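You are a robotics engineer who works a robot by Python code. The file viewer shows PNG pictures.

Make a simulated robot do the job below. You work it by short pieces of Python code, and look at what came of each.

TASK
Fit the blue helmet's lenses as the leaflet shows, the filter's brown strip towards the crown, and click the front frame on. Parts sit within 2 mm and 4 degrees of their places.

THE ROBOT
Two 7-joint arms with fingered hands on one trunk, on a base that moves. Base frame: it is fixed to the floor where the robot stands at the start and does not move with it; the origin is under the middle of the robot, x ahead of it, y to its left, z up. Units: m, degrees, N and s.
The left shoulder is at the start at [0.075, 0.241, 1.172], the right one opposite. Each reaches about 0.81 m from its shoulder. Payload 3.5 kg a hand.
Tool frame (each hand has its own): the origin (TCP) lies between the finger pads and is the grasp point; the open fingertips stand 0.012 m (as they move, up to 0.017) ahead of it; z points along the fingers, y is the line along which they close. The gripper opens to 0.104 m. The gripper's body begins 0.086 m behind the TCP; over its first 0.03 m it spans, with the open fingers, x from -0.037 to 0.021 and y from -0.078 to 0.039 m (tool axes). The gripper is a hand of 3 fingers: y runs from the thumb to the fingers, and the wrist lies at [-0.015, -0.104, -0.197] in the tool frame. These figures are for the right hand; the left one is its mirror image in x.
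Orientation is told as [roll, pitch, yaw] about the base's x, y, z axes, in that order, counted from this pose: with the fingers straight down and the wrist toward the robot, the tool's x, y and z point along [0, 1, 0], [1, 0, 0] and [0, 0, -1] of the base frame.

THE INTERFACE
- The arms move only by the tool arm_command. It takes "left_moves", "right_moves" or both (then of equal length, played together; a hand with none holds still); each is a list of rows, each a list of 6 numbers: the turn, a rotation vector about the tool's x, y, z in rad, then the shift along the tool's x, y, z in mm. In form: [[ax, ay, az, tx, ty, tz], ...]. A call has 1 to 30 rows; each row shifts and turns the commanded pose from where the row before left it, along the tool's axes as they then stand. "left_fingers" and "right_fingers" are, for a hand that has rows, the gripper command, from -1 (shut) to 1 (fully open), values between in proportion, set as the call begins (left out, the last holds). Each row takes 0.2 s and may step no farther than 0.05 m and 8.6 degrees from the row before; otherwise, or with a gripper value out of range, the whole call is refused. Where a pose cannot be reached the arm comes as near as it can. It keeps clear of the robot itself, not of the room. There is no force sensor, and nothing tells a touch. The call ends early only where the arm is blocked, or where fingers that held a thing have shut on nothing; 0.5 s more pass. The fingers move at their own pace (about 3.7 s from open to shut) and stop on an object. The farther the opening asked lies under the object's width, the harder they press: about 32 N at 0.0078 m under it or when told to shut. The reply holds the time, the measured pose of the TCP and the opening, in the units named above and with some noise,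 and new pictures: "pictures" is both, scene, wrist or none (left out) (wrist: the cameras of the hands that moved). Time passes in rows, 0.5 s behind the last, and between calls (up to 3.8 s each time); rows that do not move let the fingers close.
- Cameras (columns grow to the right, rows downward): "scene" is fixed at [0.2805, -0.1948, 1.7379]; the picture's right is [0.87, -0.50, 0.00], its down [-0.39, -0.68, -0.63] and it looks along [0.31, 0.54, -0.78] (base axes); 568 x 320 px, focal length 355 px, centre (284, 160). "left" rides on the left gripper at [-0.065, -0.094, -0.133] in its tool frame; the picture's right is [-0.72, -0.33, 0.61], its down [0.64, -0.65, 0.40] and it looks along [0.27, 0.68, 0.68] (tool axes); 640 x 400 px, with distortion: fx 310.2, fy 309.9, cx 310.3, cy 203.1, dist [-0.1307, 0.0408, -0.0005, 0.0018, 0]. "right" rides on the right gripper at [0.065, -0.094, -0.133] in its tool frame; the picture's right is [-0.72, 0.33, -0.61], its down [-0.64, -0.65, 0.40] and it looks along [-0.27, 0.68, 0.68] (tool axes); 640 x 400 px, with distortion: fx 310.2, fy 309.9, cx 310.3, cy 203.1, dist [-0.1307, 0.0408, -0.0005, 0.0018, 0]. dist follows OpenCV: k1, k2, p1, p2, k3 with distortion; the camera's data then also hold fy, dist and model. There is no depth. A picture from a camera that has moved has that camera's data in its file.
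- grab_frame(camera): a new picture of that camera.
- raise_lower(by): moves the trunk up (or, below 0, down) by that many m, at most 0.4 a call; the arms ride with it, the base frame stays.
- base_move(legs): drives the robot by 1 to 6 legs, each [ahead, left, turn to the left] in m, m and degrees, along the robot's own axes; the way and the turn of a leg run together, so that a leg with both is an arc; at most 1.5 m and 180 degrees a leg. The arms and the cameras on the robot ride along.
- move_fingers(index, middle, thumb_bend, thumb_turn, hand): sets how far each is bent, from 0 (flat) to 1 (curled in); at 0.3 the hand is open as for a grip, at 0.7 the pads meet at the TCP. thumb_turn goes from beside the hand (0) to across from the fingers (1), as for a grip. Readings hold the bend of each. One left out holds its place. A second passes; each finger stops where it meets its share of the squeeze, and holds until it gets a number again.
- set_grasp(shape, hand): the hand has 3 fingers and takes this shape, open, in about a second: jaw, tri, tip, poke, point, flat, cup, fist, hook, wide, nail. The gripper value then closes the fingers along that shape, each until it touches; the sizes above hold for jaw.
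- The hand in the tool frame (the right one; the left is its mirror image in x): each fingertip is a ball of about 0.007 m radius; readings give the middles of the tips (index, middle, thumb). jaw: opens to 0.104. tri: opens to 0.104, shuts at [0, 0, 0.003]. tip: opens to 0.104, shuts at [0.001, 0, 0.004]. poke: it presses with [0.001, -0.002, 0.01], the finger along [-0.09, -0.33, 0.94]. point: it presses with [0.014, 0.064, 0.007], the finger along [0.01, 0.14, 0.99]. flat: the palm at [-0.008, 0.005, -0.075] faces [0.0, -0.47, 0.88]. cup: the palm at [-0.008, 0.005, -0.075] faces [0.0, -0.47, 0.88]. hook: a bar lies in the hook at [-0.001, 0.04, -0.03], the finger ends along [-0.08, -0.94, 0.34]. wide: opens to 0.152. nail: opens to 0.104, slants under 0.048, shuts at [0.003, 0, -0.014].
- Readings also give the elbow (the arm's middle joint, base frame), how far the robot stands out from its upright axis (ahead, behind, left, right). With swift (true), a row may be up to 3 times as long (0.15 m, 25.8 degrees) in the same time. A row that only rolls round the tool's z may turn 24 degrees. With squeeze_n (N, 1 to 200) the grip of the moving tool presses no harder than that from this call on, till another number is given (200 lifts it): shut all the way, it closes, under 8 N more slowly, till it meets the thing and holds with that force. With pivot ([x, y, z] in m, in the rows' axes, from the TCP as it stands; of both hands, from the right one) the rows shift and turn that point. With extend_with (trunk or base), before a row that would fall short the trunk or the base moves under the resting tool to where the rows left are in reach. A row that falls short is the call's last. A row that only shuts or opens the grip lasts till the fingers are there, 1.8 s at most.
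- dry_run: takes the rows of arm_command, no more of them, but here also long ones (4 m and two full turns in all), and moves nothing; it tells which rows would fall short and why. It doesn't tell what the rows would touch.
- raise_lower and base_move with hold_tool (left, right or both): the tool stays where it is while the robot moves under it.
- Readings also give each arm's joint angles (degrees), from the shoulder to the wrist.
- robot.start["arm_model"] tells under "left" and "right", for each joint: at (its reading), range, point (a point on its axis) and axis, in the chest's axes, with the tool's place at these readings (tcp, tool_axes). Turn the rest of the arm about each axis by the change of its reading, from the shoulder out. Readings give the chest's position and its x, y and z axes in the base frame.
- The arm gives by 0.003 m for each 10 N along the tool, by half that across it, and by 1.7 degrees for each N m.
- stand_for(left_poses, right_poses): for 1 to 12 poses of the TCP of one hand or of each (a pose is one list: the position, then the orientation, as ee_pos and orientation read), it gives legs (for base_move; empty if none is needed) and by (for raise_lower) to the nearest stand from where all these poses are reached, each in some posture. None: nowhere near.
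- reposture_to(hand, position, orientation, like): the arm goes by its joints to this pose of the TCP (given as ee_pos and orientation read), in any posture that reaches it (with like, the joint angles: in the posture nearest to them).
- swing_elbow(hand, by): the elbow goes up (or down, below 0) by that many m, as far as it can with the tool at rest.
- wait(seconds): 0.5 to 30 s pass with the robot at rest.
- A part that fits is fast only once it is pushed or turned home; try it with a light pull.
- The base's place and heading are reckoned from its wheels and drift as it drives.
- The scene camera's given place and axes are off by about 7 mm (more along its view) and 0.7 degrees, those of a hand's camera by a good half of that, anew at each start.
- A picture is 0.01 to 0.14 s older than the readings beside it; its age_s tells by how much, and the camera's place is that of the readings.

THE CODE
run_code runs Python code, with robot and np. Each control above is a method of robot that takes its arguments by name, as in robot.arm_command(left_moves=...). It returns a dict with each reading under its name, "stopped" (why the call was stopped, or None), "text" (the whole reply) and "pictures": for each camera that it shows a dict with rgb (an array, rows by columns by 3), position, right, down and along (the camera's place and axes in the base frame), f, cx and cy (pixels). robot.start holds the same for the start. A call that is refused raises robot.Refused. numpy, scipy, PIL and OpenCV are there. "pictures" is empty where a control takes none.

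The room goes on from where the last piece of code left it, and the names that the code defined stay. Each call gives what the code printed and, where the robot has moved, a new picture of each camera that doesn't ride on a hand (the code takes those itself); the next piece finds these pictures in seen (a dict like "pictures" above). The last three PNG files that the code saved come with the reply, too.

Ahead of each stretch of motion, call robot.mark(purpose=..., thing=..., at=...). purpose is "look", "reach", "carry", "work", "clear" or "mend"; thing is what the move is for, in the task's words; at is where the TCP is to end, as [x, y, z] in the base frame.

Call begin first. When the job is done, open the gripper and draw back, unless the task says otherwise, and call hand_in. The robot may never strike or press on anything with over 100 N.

Request:
begin()

```text
The code runs in /workdir/runs/start0.
time: 0.0
left_ee_pos: [0.3133, 0.3925, 1.1989]
left_orientation: [0.0, 0.1, 0.0]
left_grip_width: 0.1038
left_shape: jaw
left_bend: [0.3, 0.3, 0.3, 0.97]
left_fingertips: [[-0.006, 0.0579, 0.0028], [0.0111, 0.0592, 0.004], [0.0002, -0.0591, 0.0022]]
left_joint angles: [78.1, 101.3, -16.9, 127.2, 107.3, -96.6, 33.5]
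left_elbow: [0.0363, 0.5386, 1.2161]
right_ee_pos: [0.4057, 0.0491, 1.133]
right_orientation: [0.0, 0.0, 0.0]
right_grip_width: 0.1036
right_shape: jaw
right_bend: [0.3, 0.3, 0.3, 0.97]
right_fingertips: [[0.0061, 0.0578, 0.0029], [-0.0115, 0.0588, 0.0037], [0.0004, -0.0588, 0.0019]]
right_joint angles: [126.9, 6.0, -83.6, 107.5, -96.9, 97.8, -79.5]
right_elbow: [0.3426, -0.2444, 1.3195]
trunk travel left (down, up): [-0.269, 0.485]
robot x, y, heading: [-0.0002, -0.0031, -0.1]
stands out: [0.483, 0.24, 0.609, 0.306]
chest position: [0.0553, -0.0011, 1.1747]
chest axes: [[0.9881, 0.0, -0.1537], [0.0, 1.0, 0.0], [0.1537, 0.0, 0.9881]]
at 0 s; pictures: scene
```

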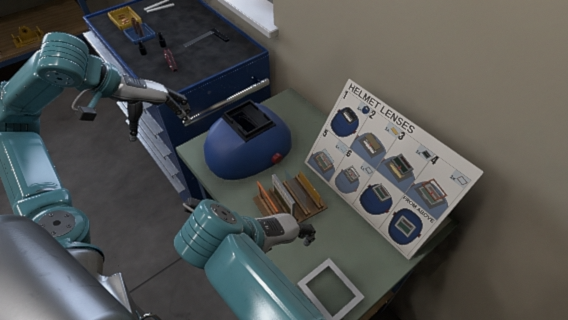

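```python
from PIL import Image
import cv2
print(robot.start.keys())
print(robot.start['arm_model'])
P={}
for c in ['scene','left','right']:
    r=robot.grab_frame(camera=c)
    p=r['pictures'][c]; P[c]=p
    print(c,{k:v for k,v in p.items() if k!='rgb'},p['rgb'].shape)
    im=Image.fromarray(p['rgb']); im=im.resize((im.width*3 if c=='scene' else im.width*2,im.height*3 if c=='scene' else im.height*2),Image.LANCZOS); im.save(f'{c}0.png')
```

```text
dict_keys(['stopped', 'text', 'time', 'left_ee_pos', 'left_orientation', 'left_grip_width', 'left_shape', 'left_bend', 'left_fingertips', 'left_joint angles', 'left_elbow', 'right_ee_pos', 'right_orientation', 'right_grip_width', 'right_shape', 'right_bend', 'right_fingertips', 'right_joint angles', 'right_elbow', 'trunk travel left (down, up)', 'robot x, y, heading', 'stands out', 'chest position', 'chest axes', 'pictures', 'arm_model'])
{'left': {'at': [78.15, 101.26, -16.88, 127.15, 107.3, -96.61, 33.52], 'range': [[-66.0, 170.0], [-23.0, 147.0], [-147.0, 147.0], [2.0, 144.0], [-164.0, 164.0], [-115.0, 115.0], [-172.0, 172.0]], 'point': [[0.02, 0.1735, 0.0], [0.02, 0.2405, 0.0], [0.0027, 0.3293, 0.0036], [-0.024, 0.5379, 0.0373], [0.0239, 0.5126, 0.1137], [0.1175, 0.4091, 0.2416], [0.1569, 0.409, 0.2033]], 'axis': [[0.0, -1.0, 0.0], [0.2054, 0.0, 0.9787], [0.1912, -0.9807, -0.0401], [0.8588, 0.1869, -0.4769], [-0.4942, 0.5471, -0.6756], [-0.384, -0.8346, -0.395], [-0.7178, 0.0007, 0.6962]], 'slides': [False, False, False, False, False, False, False], 'tcp': [0.2511, 0.3937, 0.0628], 'tool_axes': [[-0.0006, 1.0, -0.0016], [0.988, 0.0008, 0.1543], [0.1543, -0.0015, -0.988]]}, 'right': {'at': [126.86, 5.97, -83.62, 107.5, -96.94, 97.8, -79.47], 'range': [[-66.0, 170.0], [-23.0, 147.0], [-147.0, 147.0], [2.0, 144.0], [-164.0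, 164.0], [-115.0, 115.0], [-172.0, 172.0]], 'point': [[0.02, -0.1735, 0.0], [0.02, -0.2405, 0.0], [0.092, -0.2499, 0.054], [0.2605, -0.2435, 0.1843], [0.2625, -0.151, 0.1988], [0.22, 0.0333, 0.1921], [0.2595, 0.0334, 0.1537]], 'axis': [[0.0, -1.0, 0.0], [0.5998, 0.0, -0.8002], [0.7958, -0.104, 0.5965], [-0.6053, -0.1106, 0.7883], [-0.224, 0.9739, -0.0354], [-0.6851, -0.1832, -0.7051], [0.7172, 0.0003, -0.6969]], 'slides': [False, False, False, False, False, False, False], 'tcp': [0.3535, 0.0485, 0.0132], 'tool_axes': [[-0.0005, 1.0, -0.0001], [0.9882, 0.0005, 0.1533], [0.1533, 0.0, -0.9882]]}}
scene {'position': array([ 0.2805, -0.1948,  1.7379]), 'right': array([ 0.8682, -0.4963,  0.    ]), 'down': array([-0.3871, -0.6772, -0.6257]), 'along': array([ 0.3105,  0.5432, -0.7801]), 'f': 354.7, 'cx': 284.0, 'cy': 160.0, 'age_s': 0.037} (320, 568, 3)
left {'position': array([0.2194, 0.33  , 1.3309]), 'right': array([-0.3246, -0.7207, -0.6125]), 'down': array([-0.6531,  0.6392, -0.406 ]), 'along': array([ 0.6842,  0.2683, -0.6782]), 'f': 310.2, 'cx': 310.3, 'cy': 203.1, 'fy': 309.9, 'dist': array([-0.1307,  0.0408, -0.0005,  0.0018,  0.    ]), 'model': 'radial', 'age_s': 0.02} (400, 640, 3)
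right {'position': array([0.3123, 0.1131, 1.2649]), 'right': array([ 0.3269, -0.7195,  0.6128]), 'down': array([-0.6535, -0.6404, -0.4035]), 'along': array([ 0.6827, -0.2686, -0.6796]), 'f': 310.2, 'cx': 310.3, 'cy': 203.1, 'fy': 309.9, 'dist': array([-0.1307,  0.0408, -0.0005,  0.0018,  0.    ]), 'model': 'radial', 'age_s': 0.017} (400, 640, 3)
at 0 s; pictures: scene0.png, left0.png, right0.png
```

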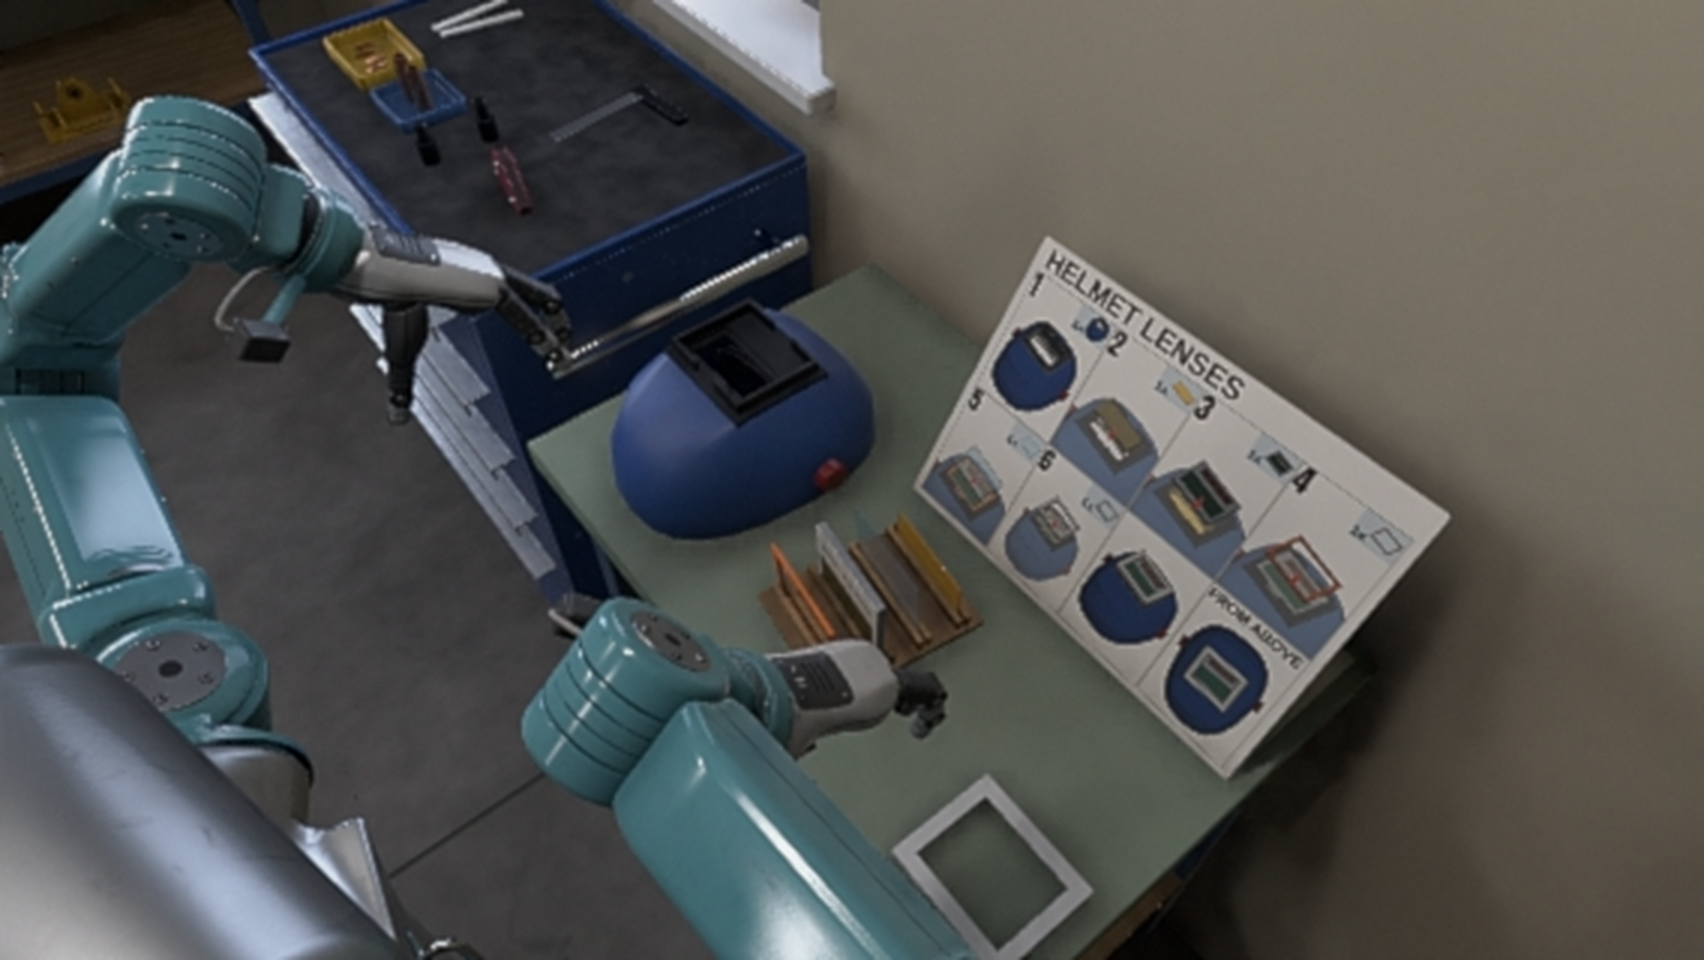

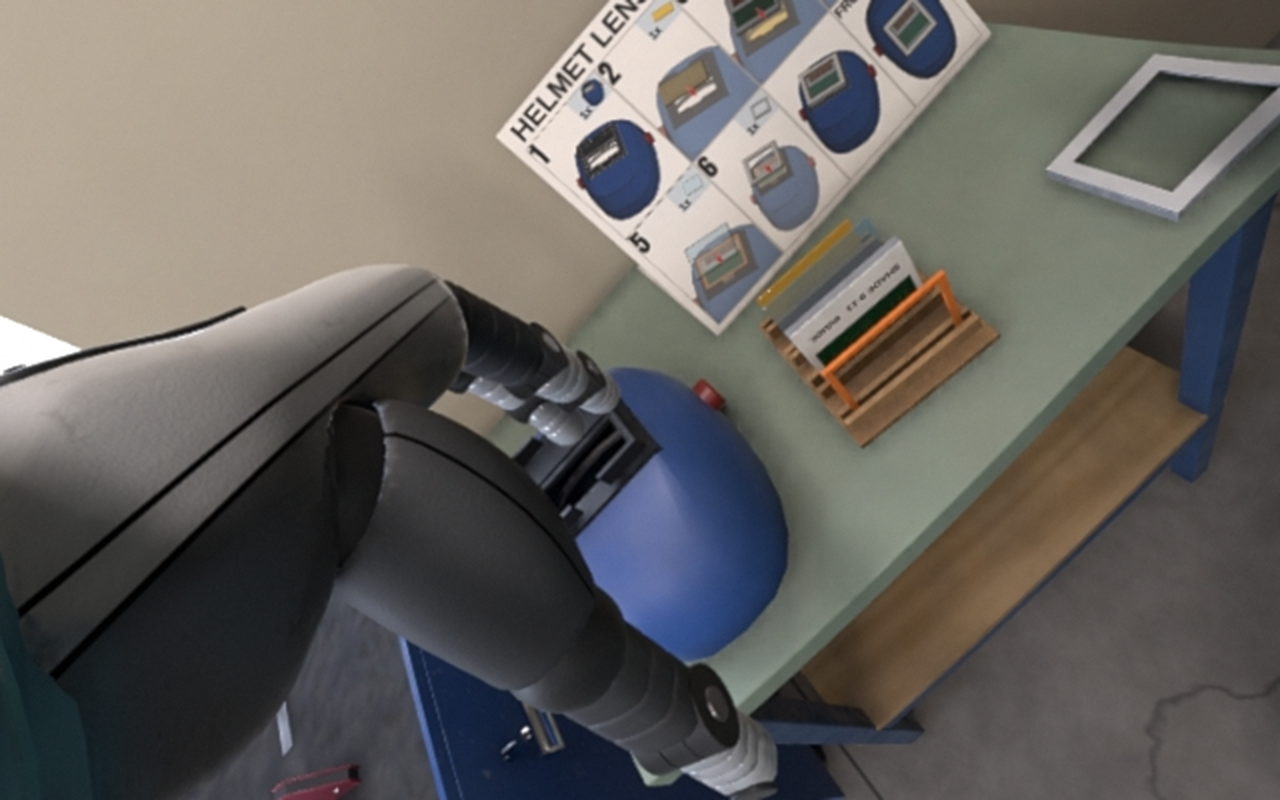

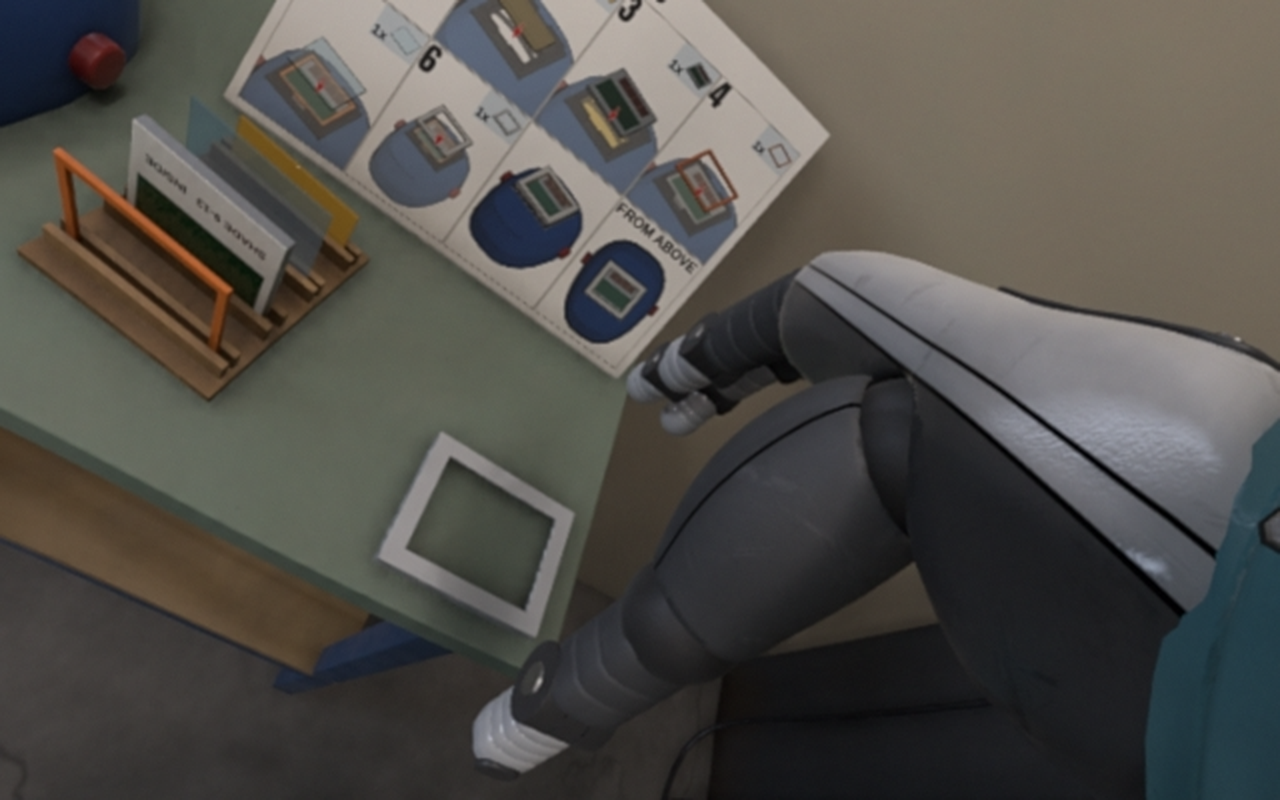

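```python
def grab(c,n=8):
    acc=[];p=None
    for i in range(n):
        p=robot.grab_frame(camera=c)['pictures'][c]
        acc.append(p['rgb'].astype(np.float32))
    p=dict(p); p['rgb']=np.clip(np.mean(acc,0),0,255).astype(np.uint8); p['f32']=np.mean(acc,0)
    p['sd']=float(np.std(acc,0).mean())
    return p
def Kd(p):
    K=np.array([[p['f'],0,p['cx']],[0,p.get('fy',p['f']),p['cy']],[0,0,1.]])
    return K,np.array(p.get('dist',np.zeros(5)),float)
def Rc(p): return np.stack([p['right'],p['down'],p['along']],1)
def ray(p,uv):
    K,d=Kd(p)
    n=cv2.undistortPointsIter(np.array(uv,float).reshape(1,1,2),K,d,None,None,(cv2.TERM_CRITERIA_COUNT|cv2.TERM_CRITERIA_EPS,100,1e-10)).ravel()
    v=Rc(p)@np.array([n[0],n[1],1.]); return v/np.linalg.norm(v)
def proj(p,X):
    X=np.atleast_2d(np.array(X,float)); K,d=Kd(p)
    Xc=(X-p['position'])@np.linalg.inv(Rc(p)).T
    return cv2.projectPoints(Xc,np.zeros(3),np.zeros(3),K,d)[0].reshape(-1,2)
def onz(p,uv,z):
    v=ray(p,uv); return p['position']+v*(z-p['position'][2])/v[2]
def tri(obs):
    A=np.zeros((3,3));b=np.zeros(3)
    for p,uv in obs:
        v=ray(p,uv);M=np.eye(3)-np.outer(v,v);A+=M;b+=M@p['position']
    X=np.linalg.solve(A,b)
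    return X,[np.round(proj(p,X)[0]-uv,1) for p,uv in obs]
def crop(p,x0,y0,x1,y1,s,name,gamma=1.0,grid=True,pts=None):
    a=p['f32'] if 'f32' in p else p['rgb'].astype(np.float32)
    a=255*(a[y0:y1,x0:x1]/255.)**gamma
    a=cv2.resize(a,None,fx=s,fy=s,interpolation=cv2.INTER_CUBIC)
    a=np.ascontiguousarray(np.clip(a,0,255).astype(np.uint8))
    if grid:
        st=10 if s>=5 else (20 if s>=3 else 50)
        for x in range((x0//st+1)*st,x1,st):
            X=int((x-x0+.5)*s); cv2.line(a,(X,0),(X,8),(255,255,0),1); cv2.putText(a,str(x),(X-12,20),0,0.4,(255,255,0),1)
        for y in range((y0//st+1)*st,y1,st):
            Y=int((y-y0+.5)*s); cv2.line(a,(0,Y),(8,Y),(255,255,0),1); cv2.putText(a,str(y),(10,Y+4),0,0.4,(255,255,0),1)
    if pts is not None:
        for u,v in pts:
            cv2.circle(a,(int((u-x0+.5)*s),int((v-y0+.5)*s)),2,(255,0,0),-1)
    Image.fromarray(a).save(name)
S0=grab('scene',12);L0=grab('left',12);R0=grab('right',12)
print(S0['sd'],L0['sd'],R0['sd'])
crop(S0,295,70,495,270,6,'a.png')
crop(L0,240,0,500,180,6,'b.png')
crop(R0,100,0,420,200,5,'c.png')
```

```text
0.7167597413063049 5.624121189117432 4.912974834442139
at 0 s; pictures: a.png, b.png, c.png
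```

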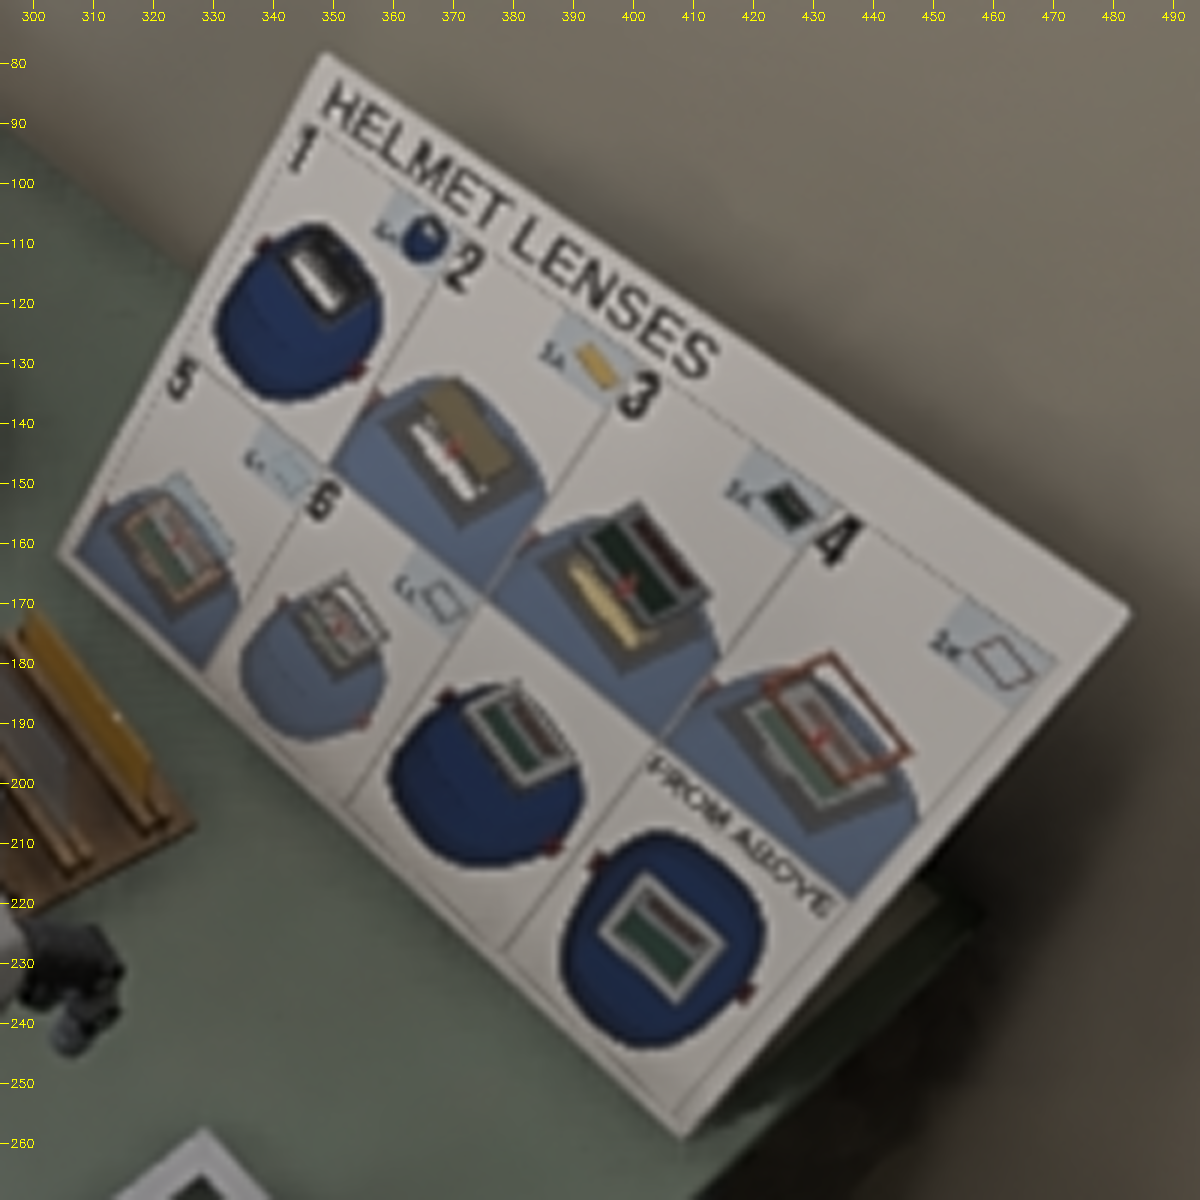

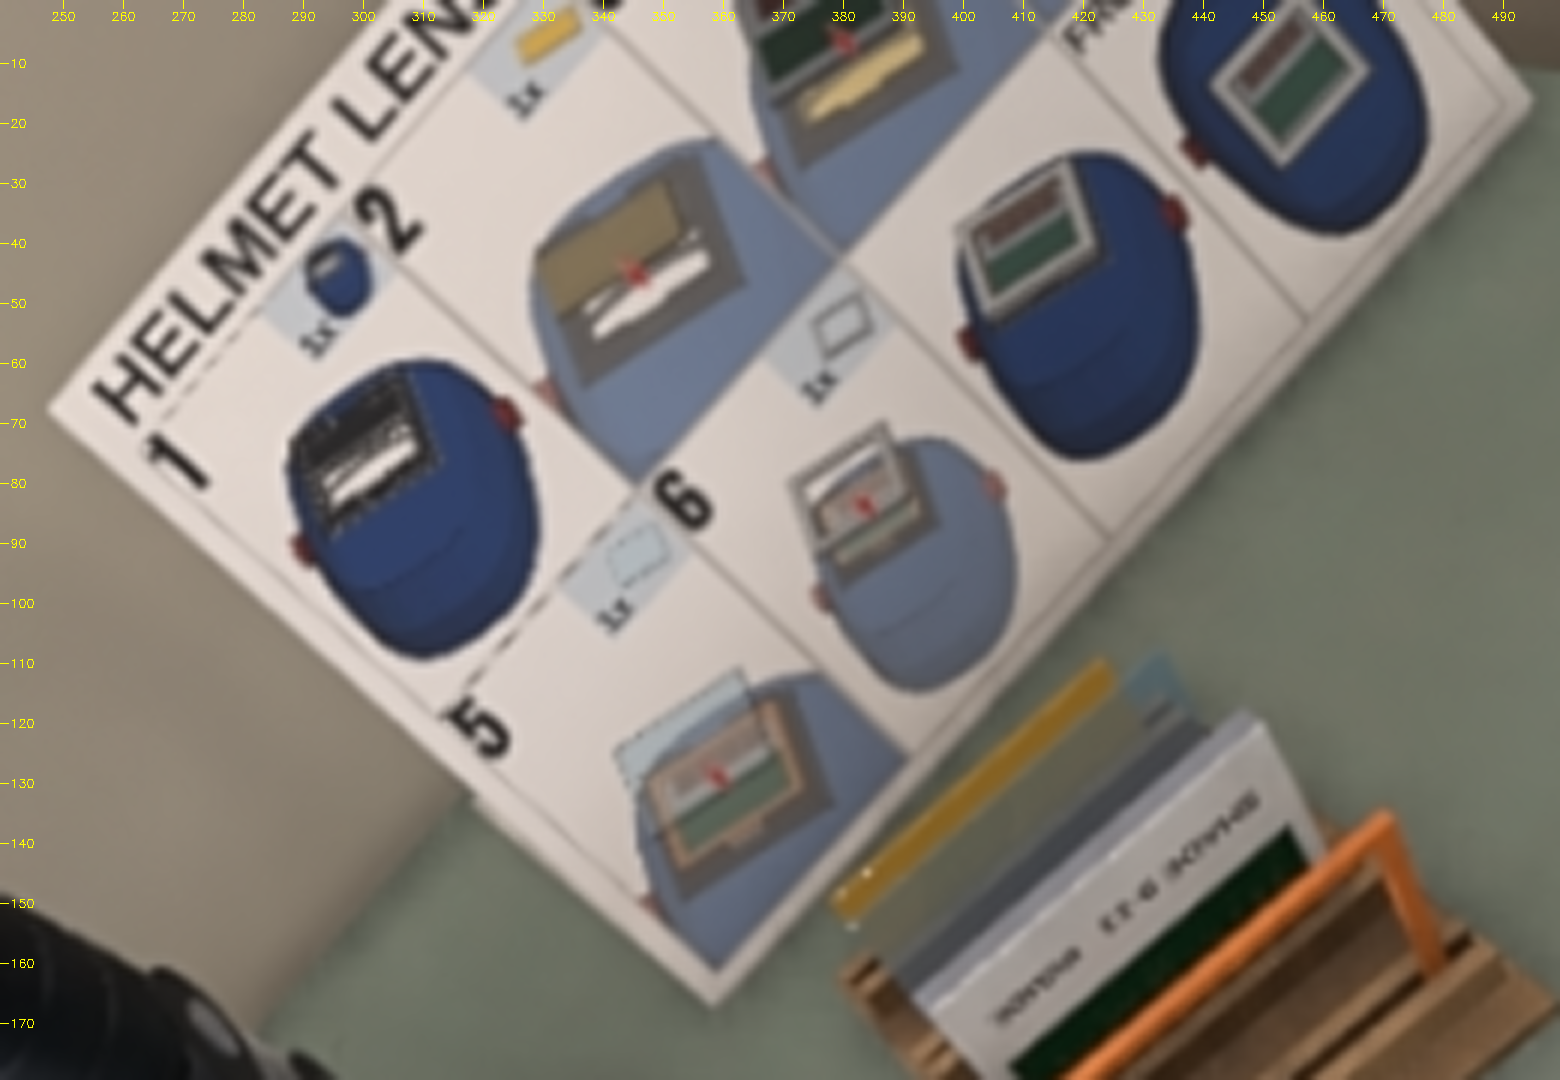

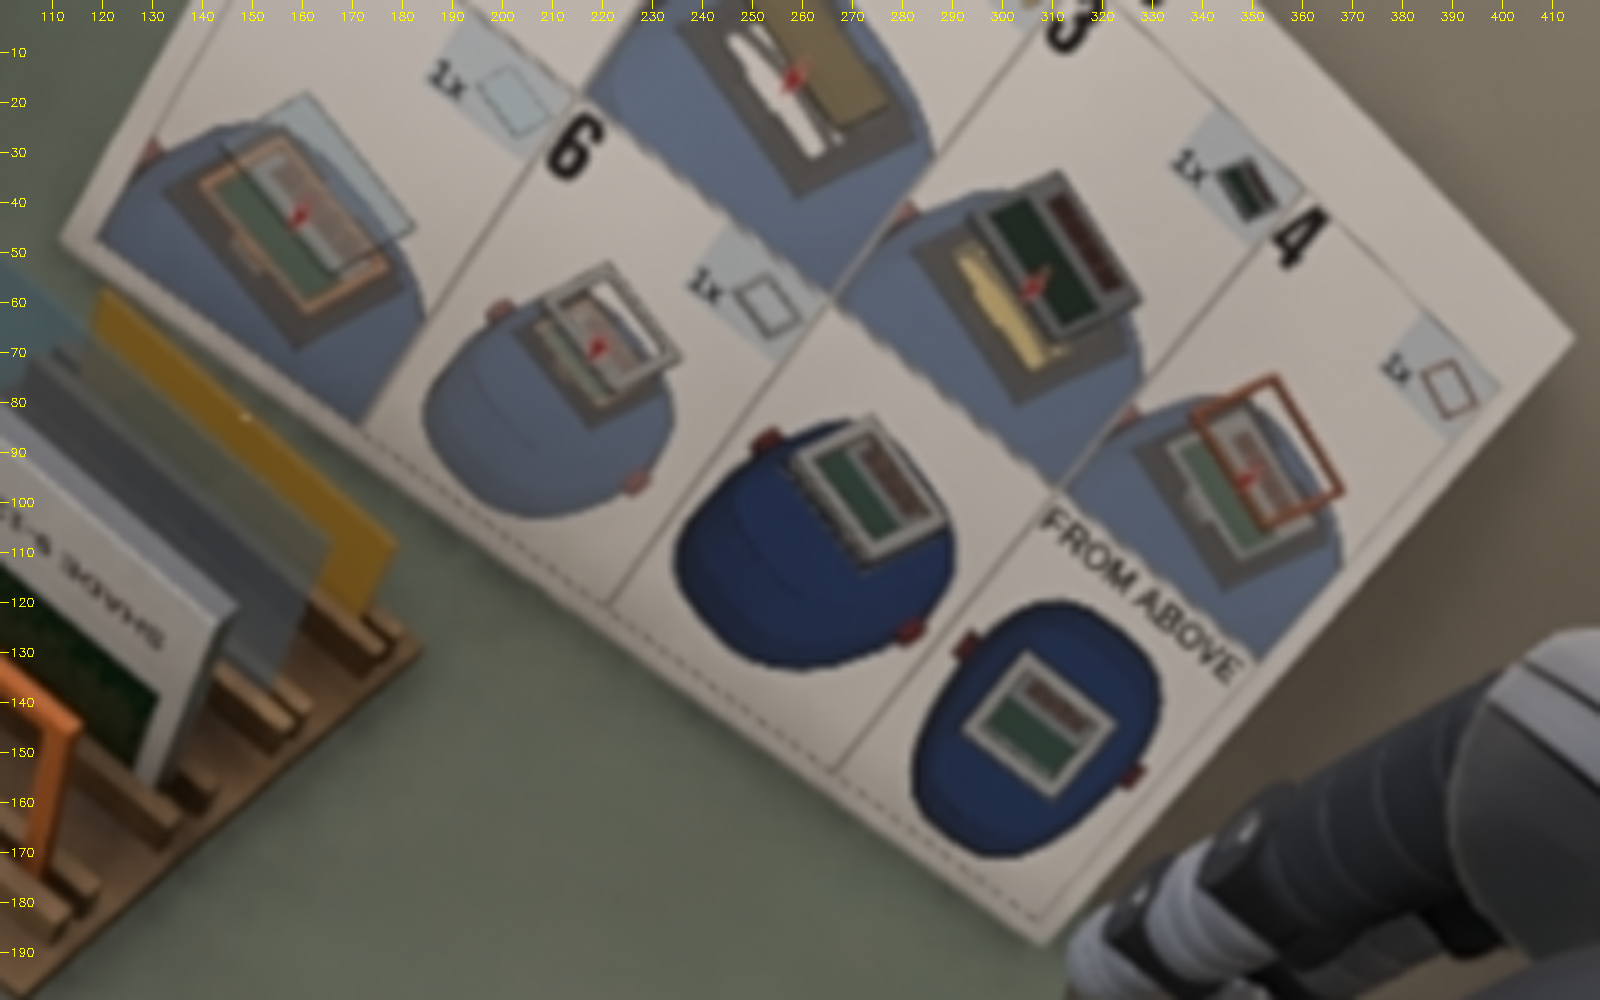

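```python
crop(S0,195,85,305,190,10,'a.png',gamma=0.6)
crop(S0,240,160,340,230,12,'b.png',gamma=0.8)
crop(R0,0,35,200,210,7,'c.png',gamma=0.8)
```

```text
at 0 s; pictures: a.png, b.png, c.png
```

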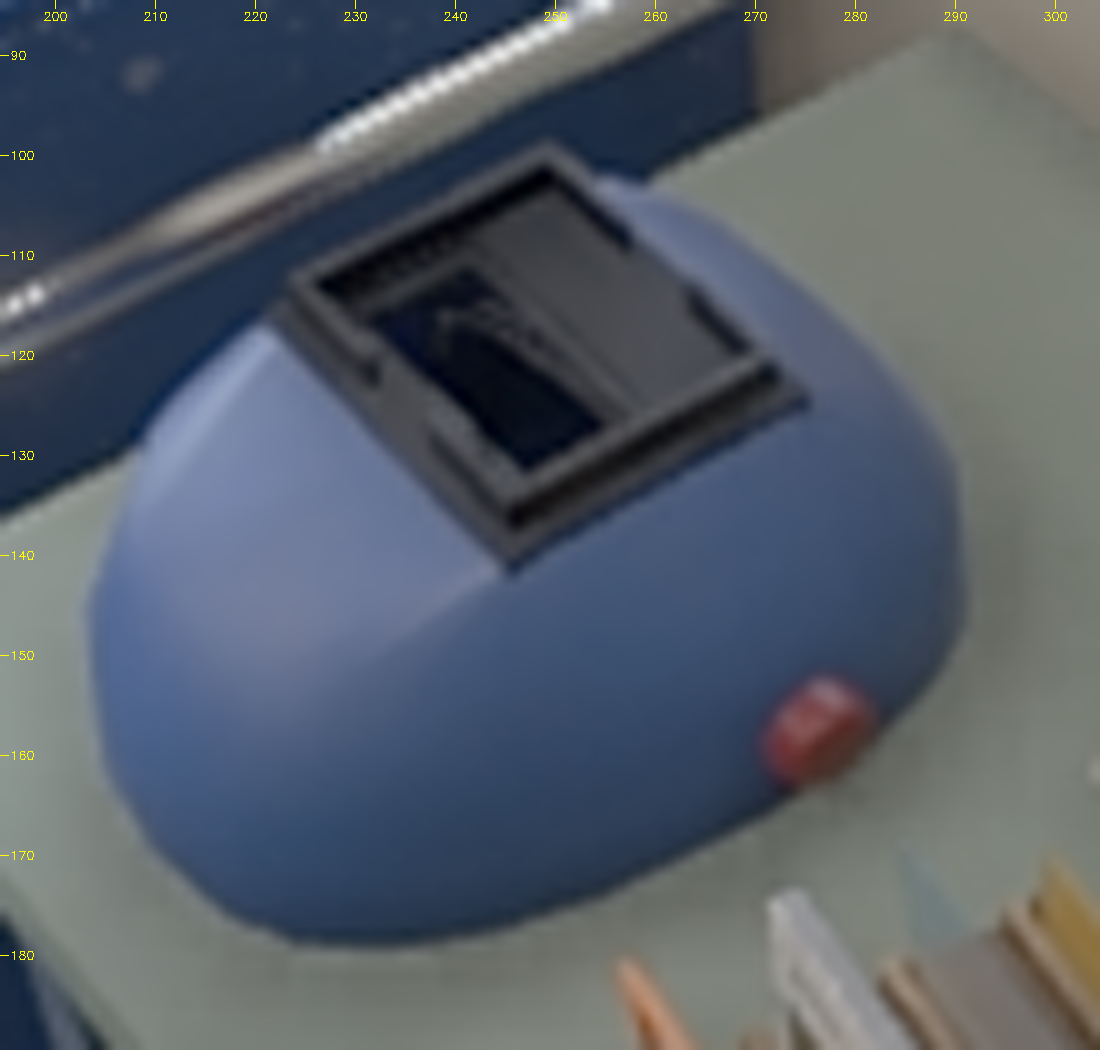

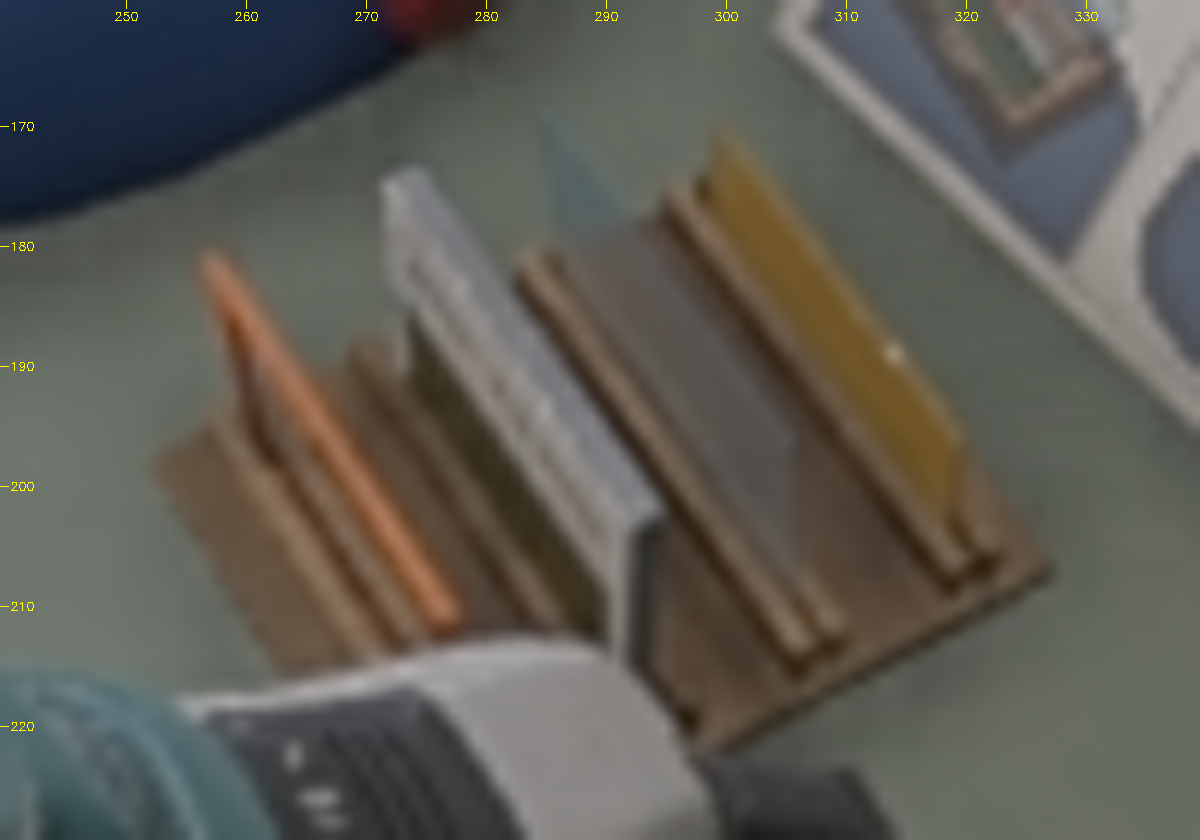

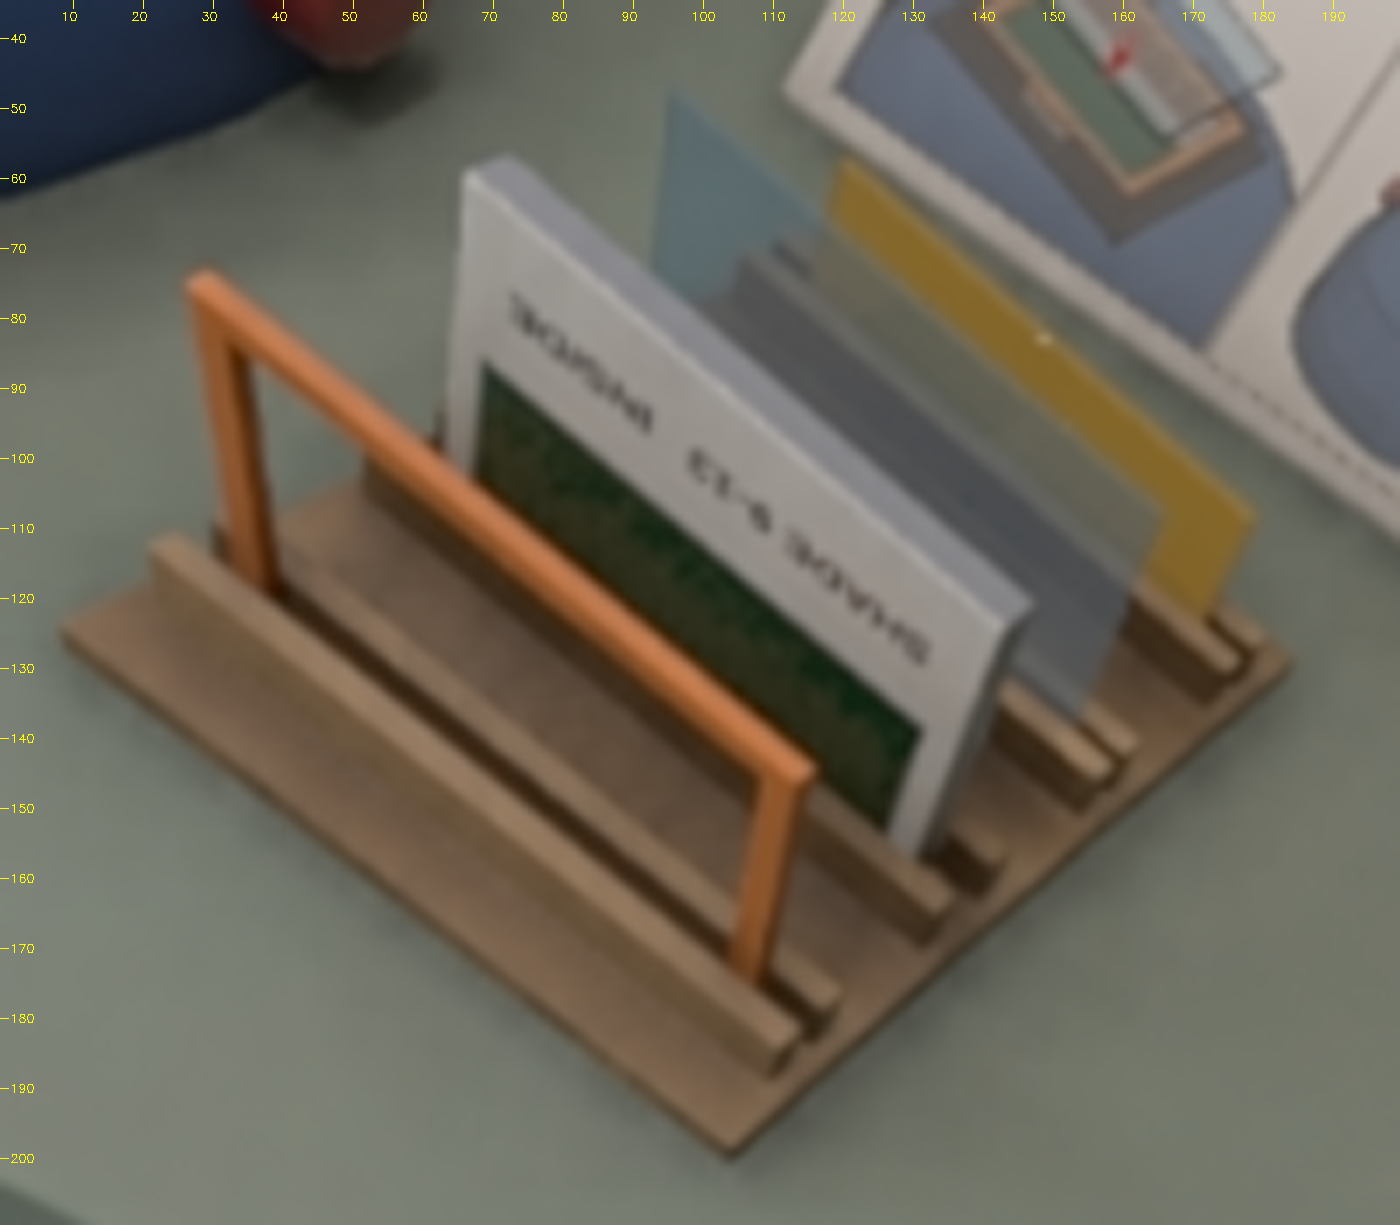

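```python
crop(L0,365,95,515,235,9,'a.png',gamma=0.8)
crop(L0,245,170,405,340,7,'b.png',gamma=0.6)
crop(R0,175,205,305,330,9,'c.png',gamma=0.8)
```

```text
at 0 s; pictures: a.png, b.png, c.png
```

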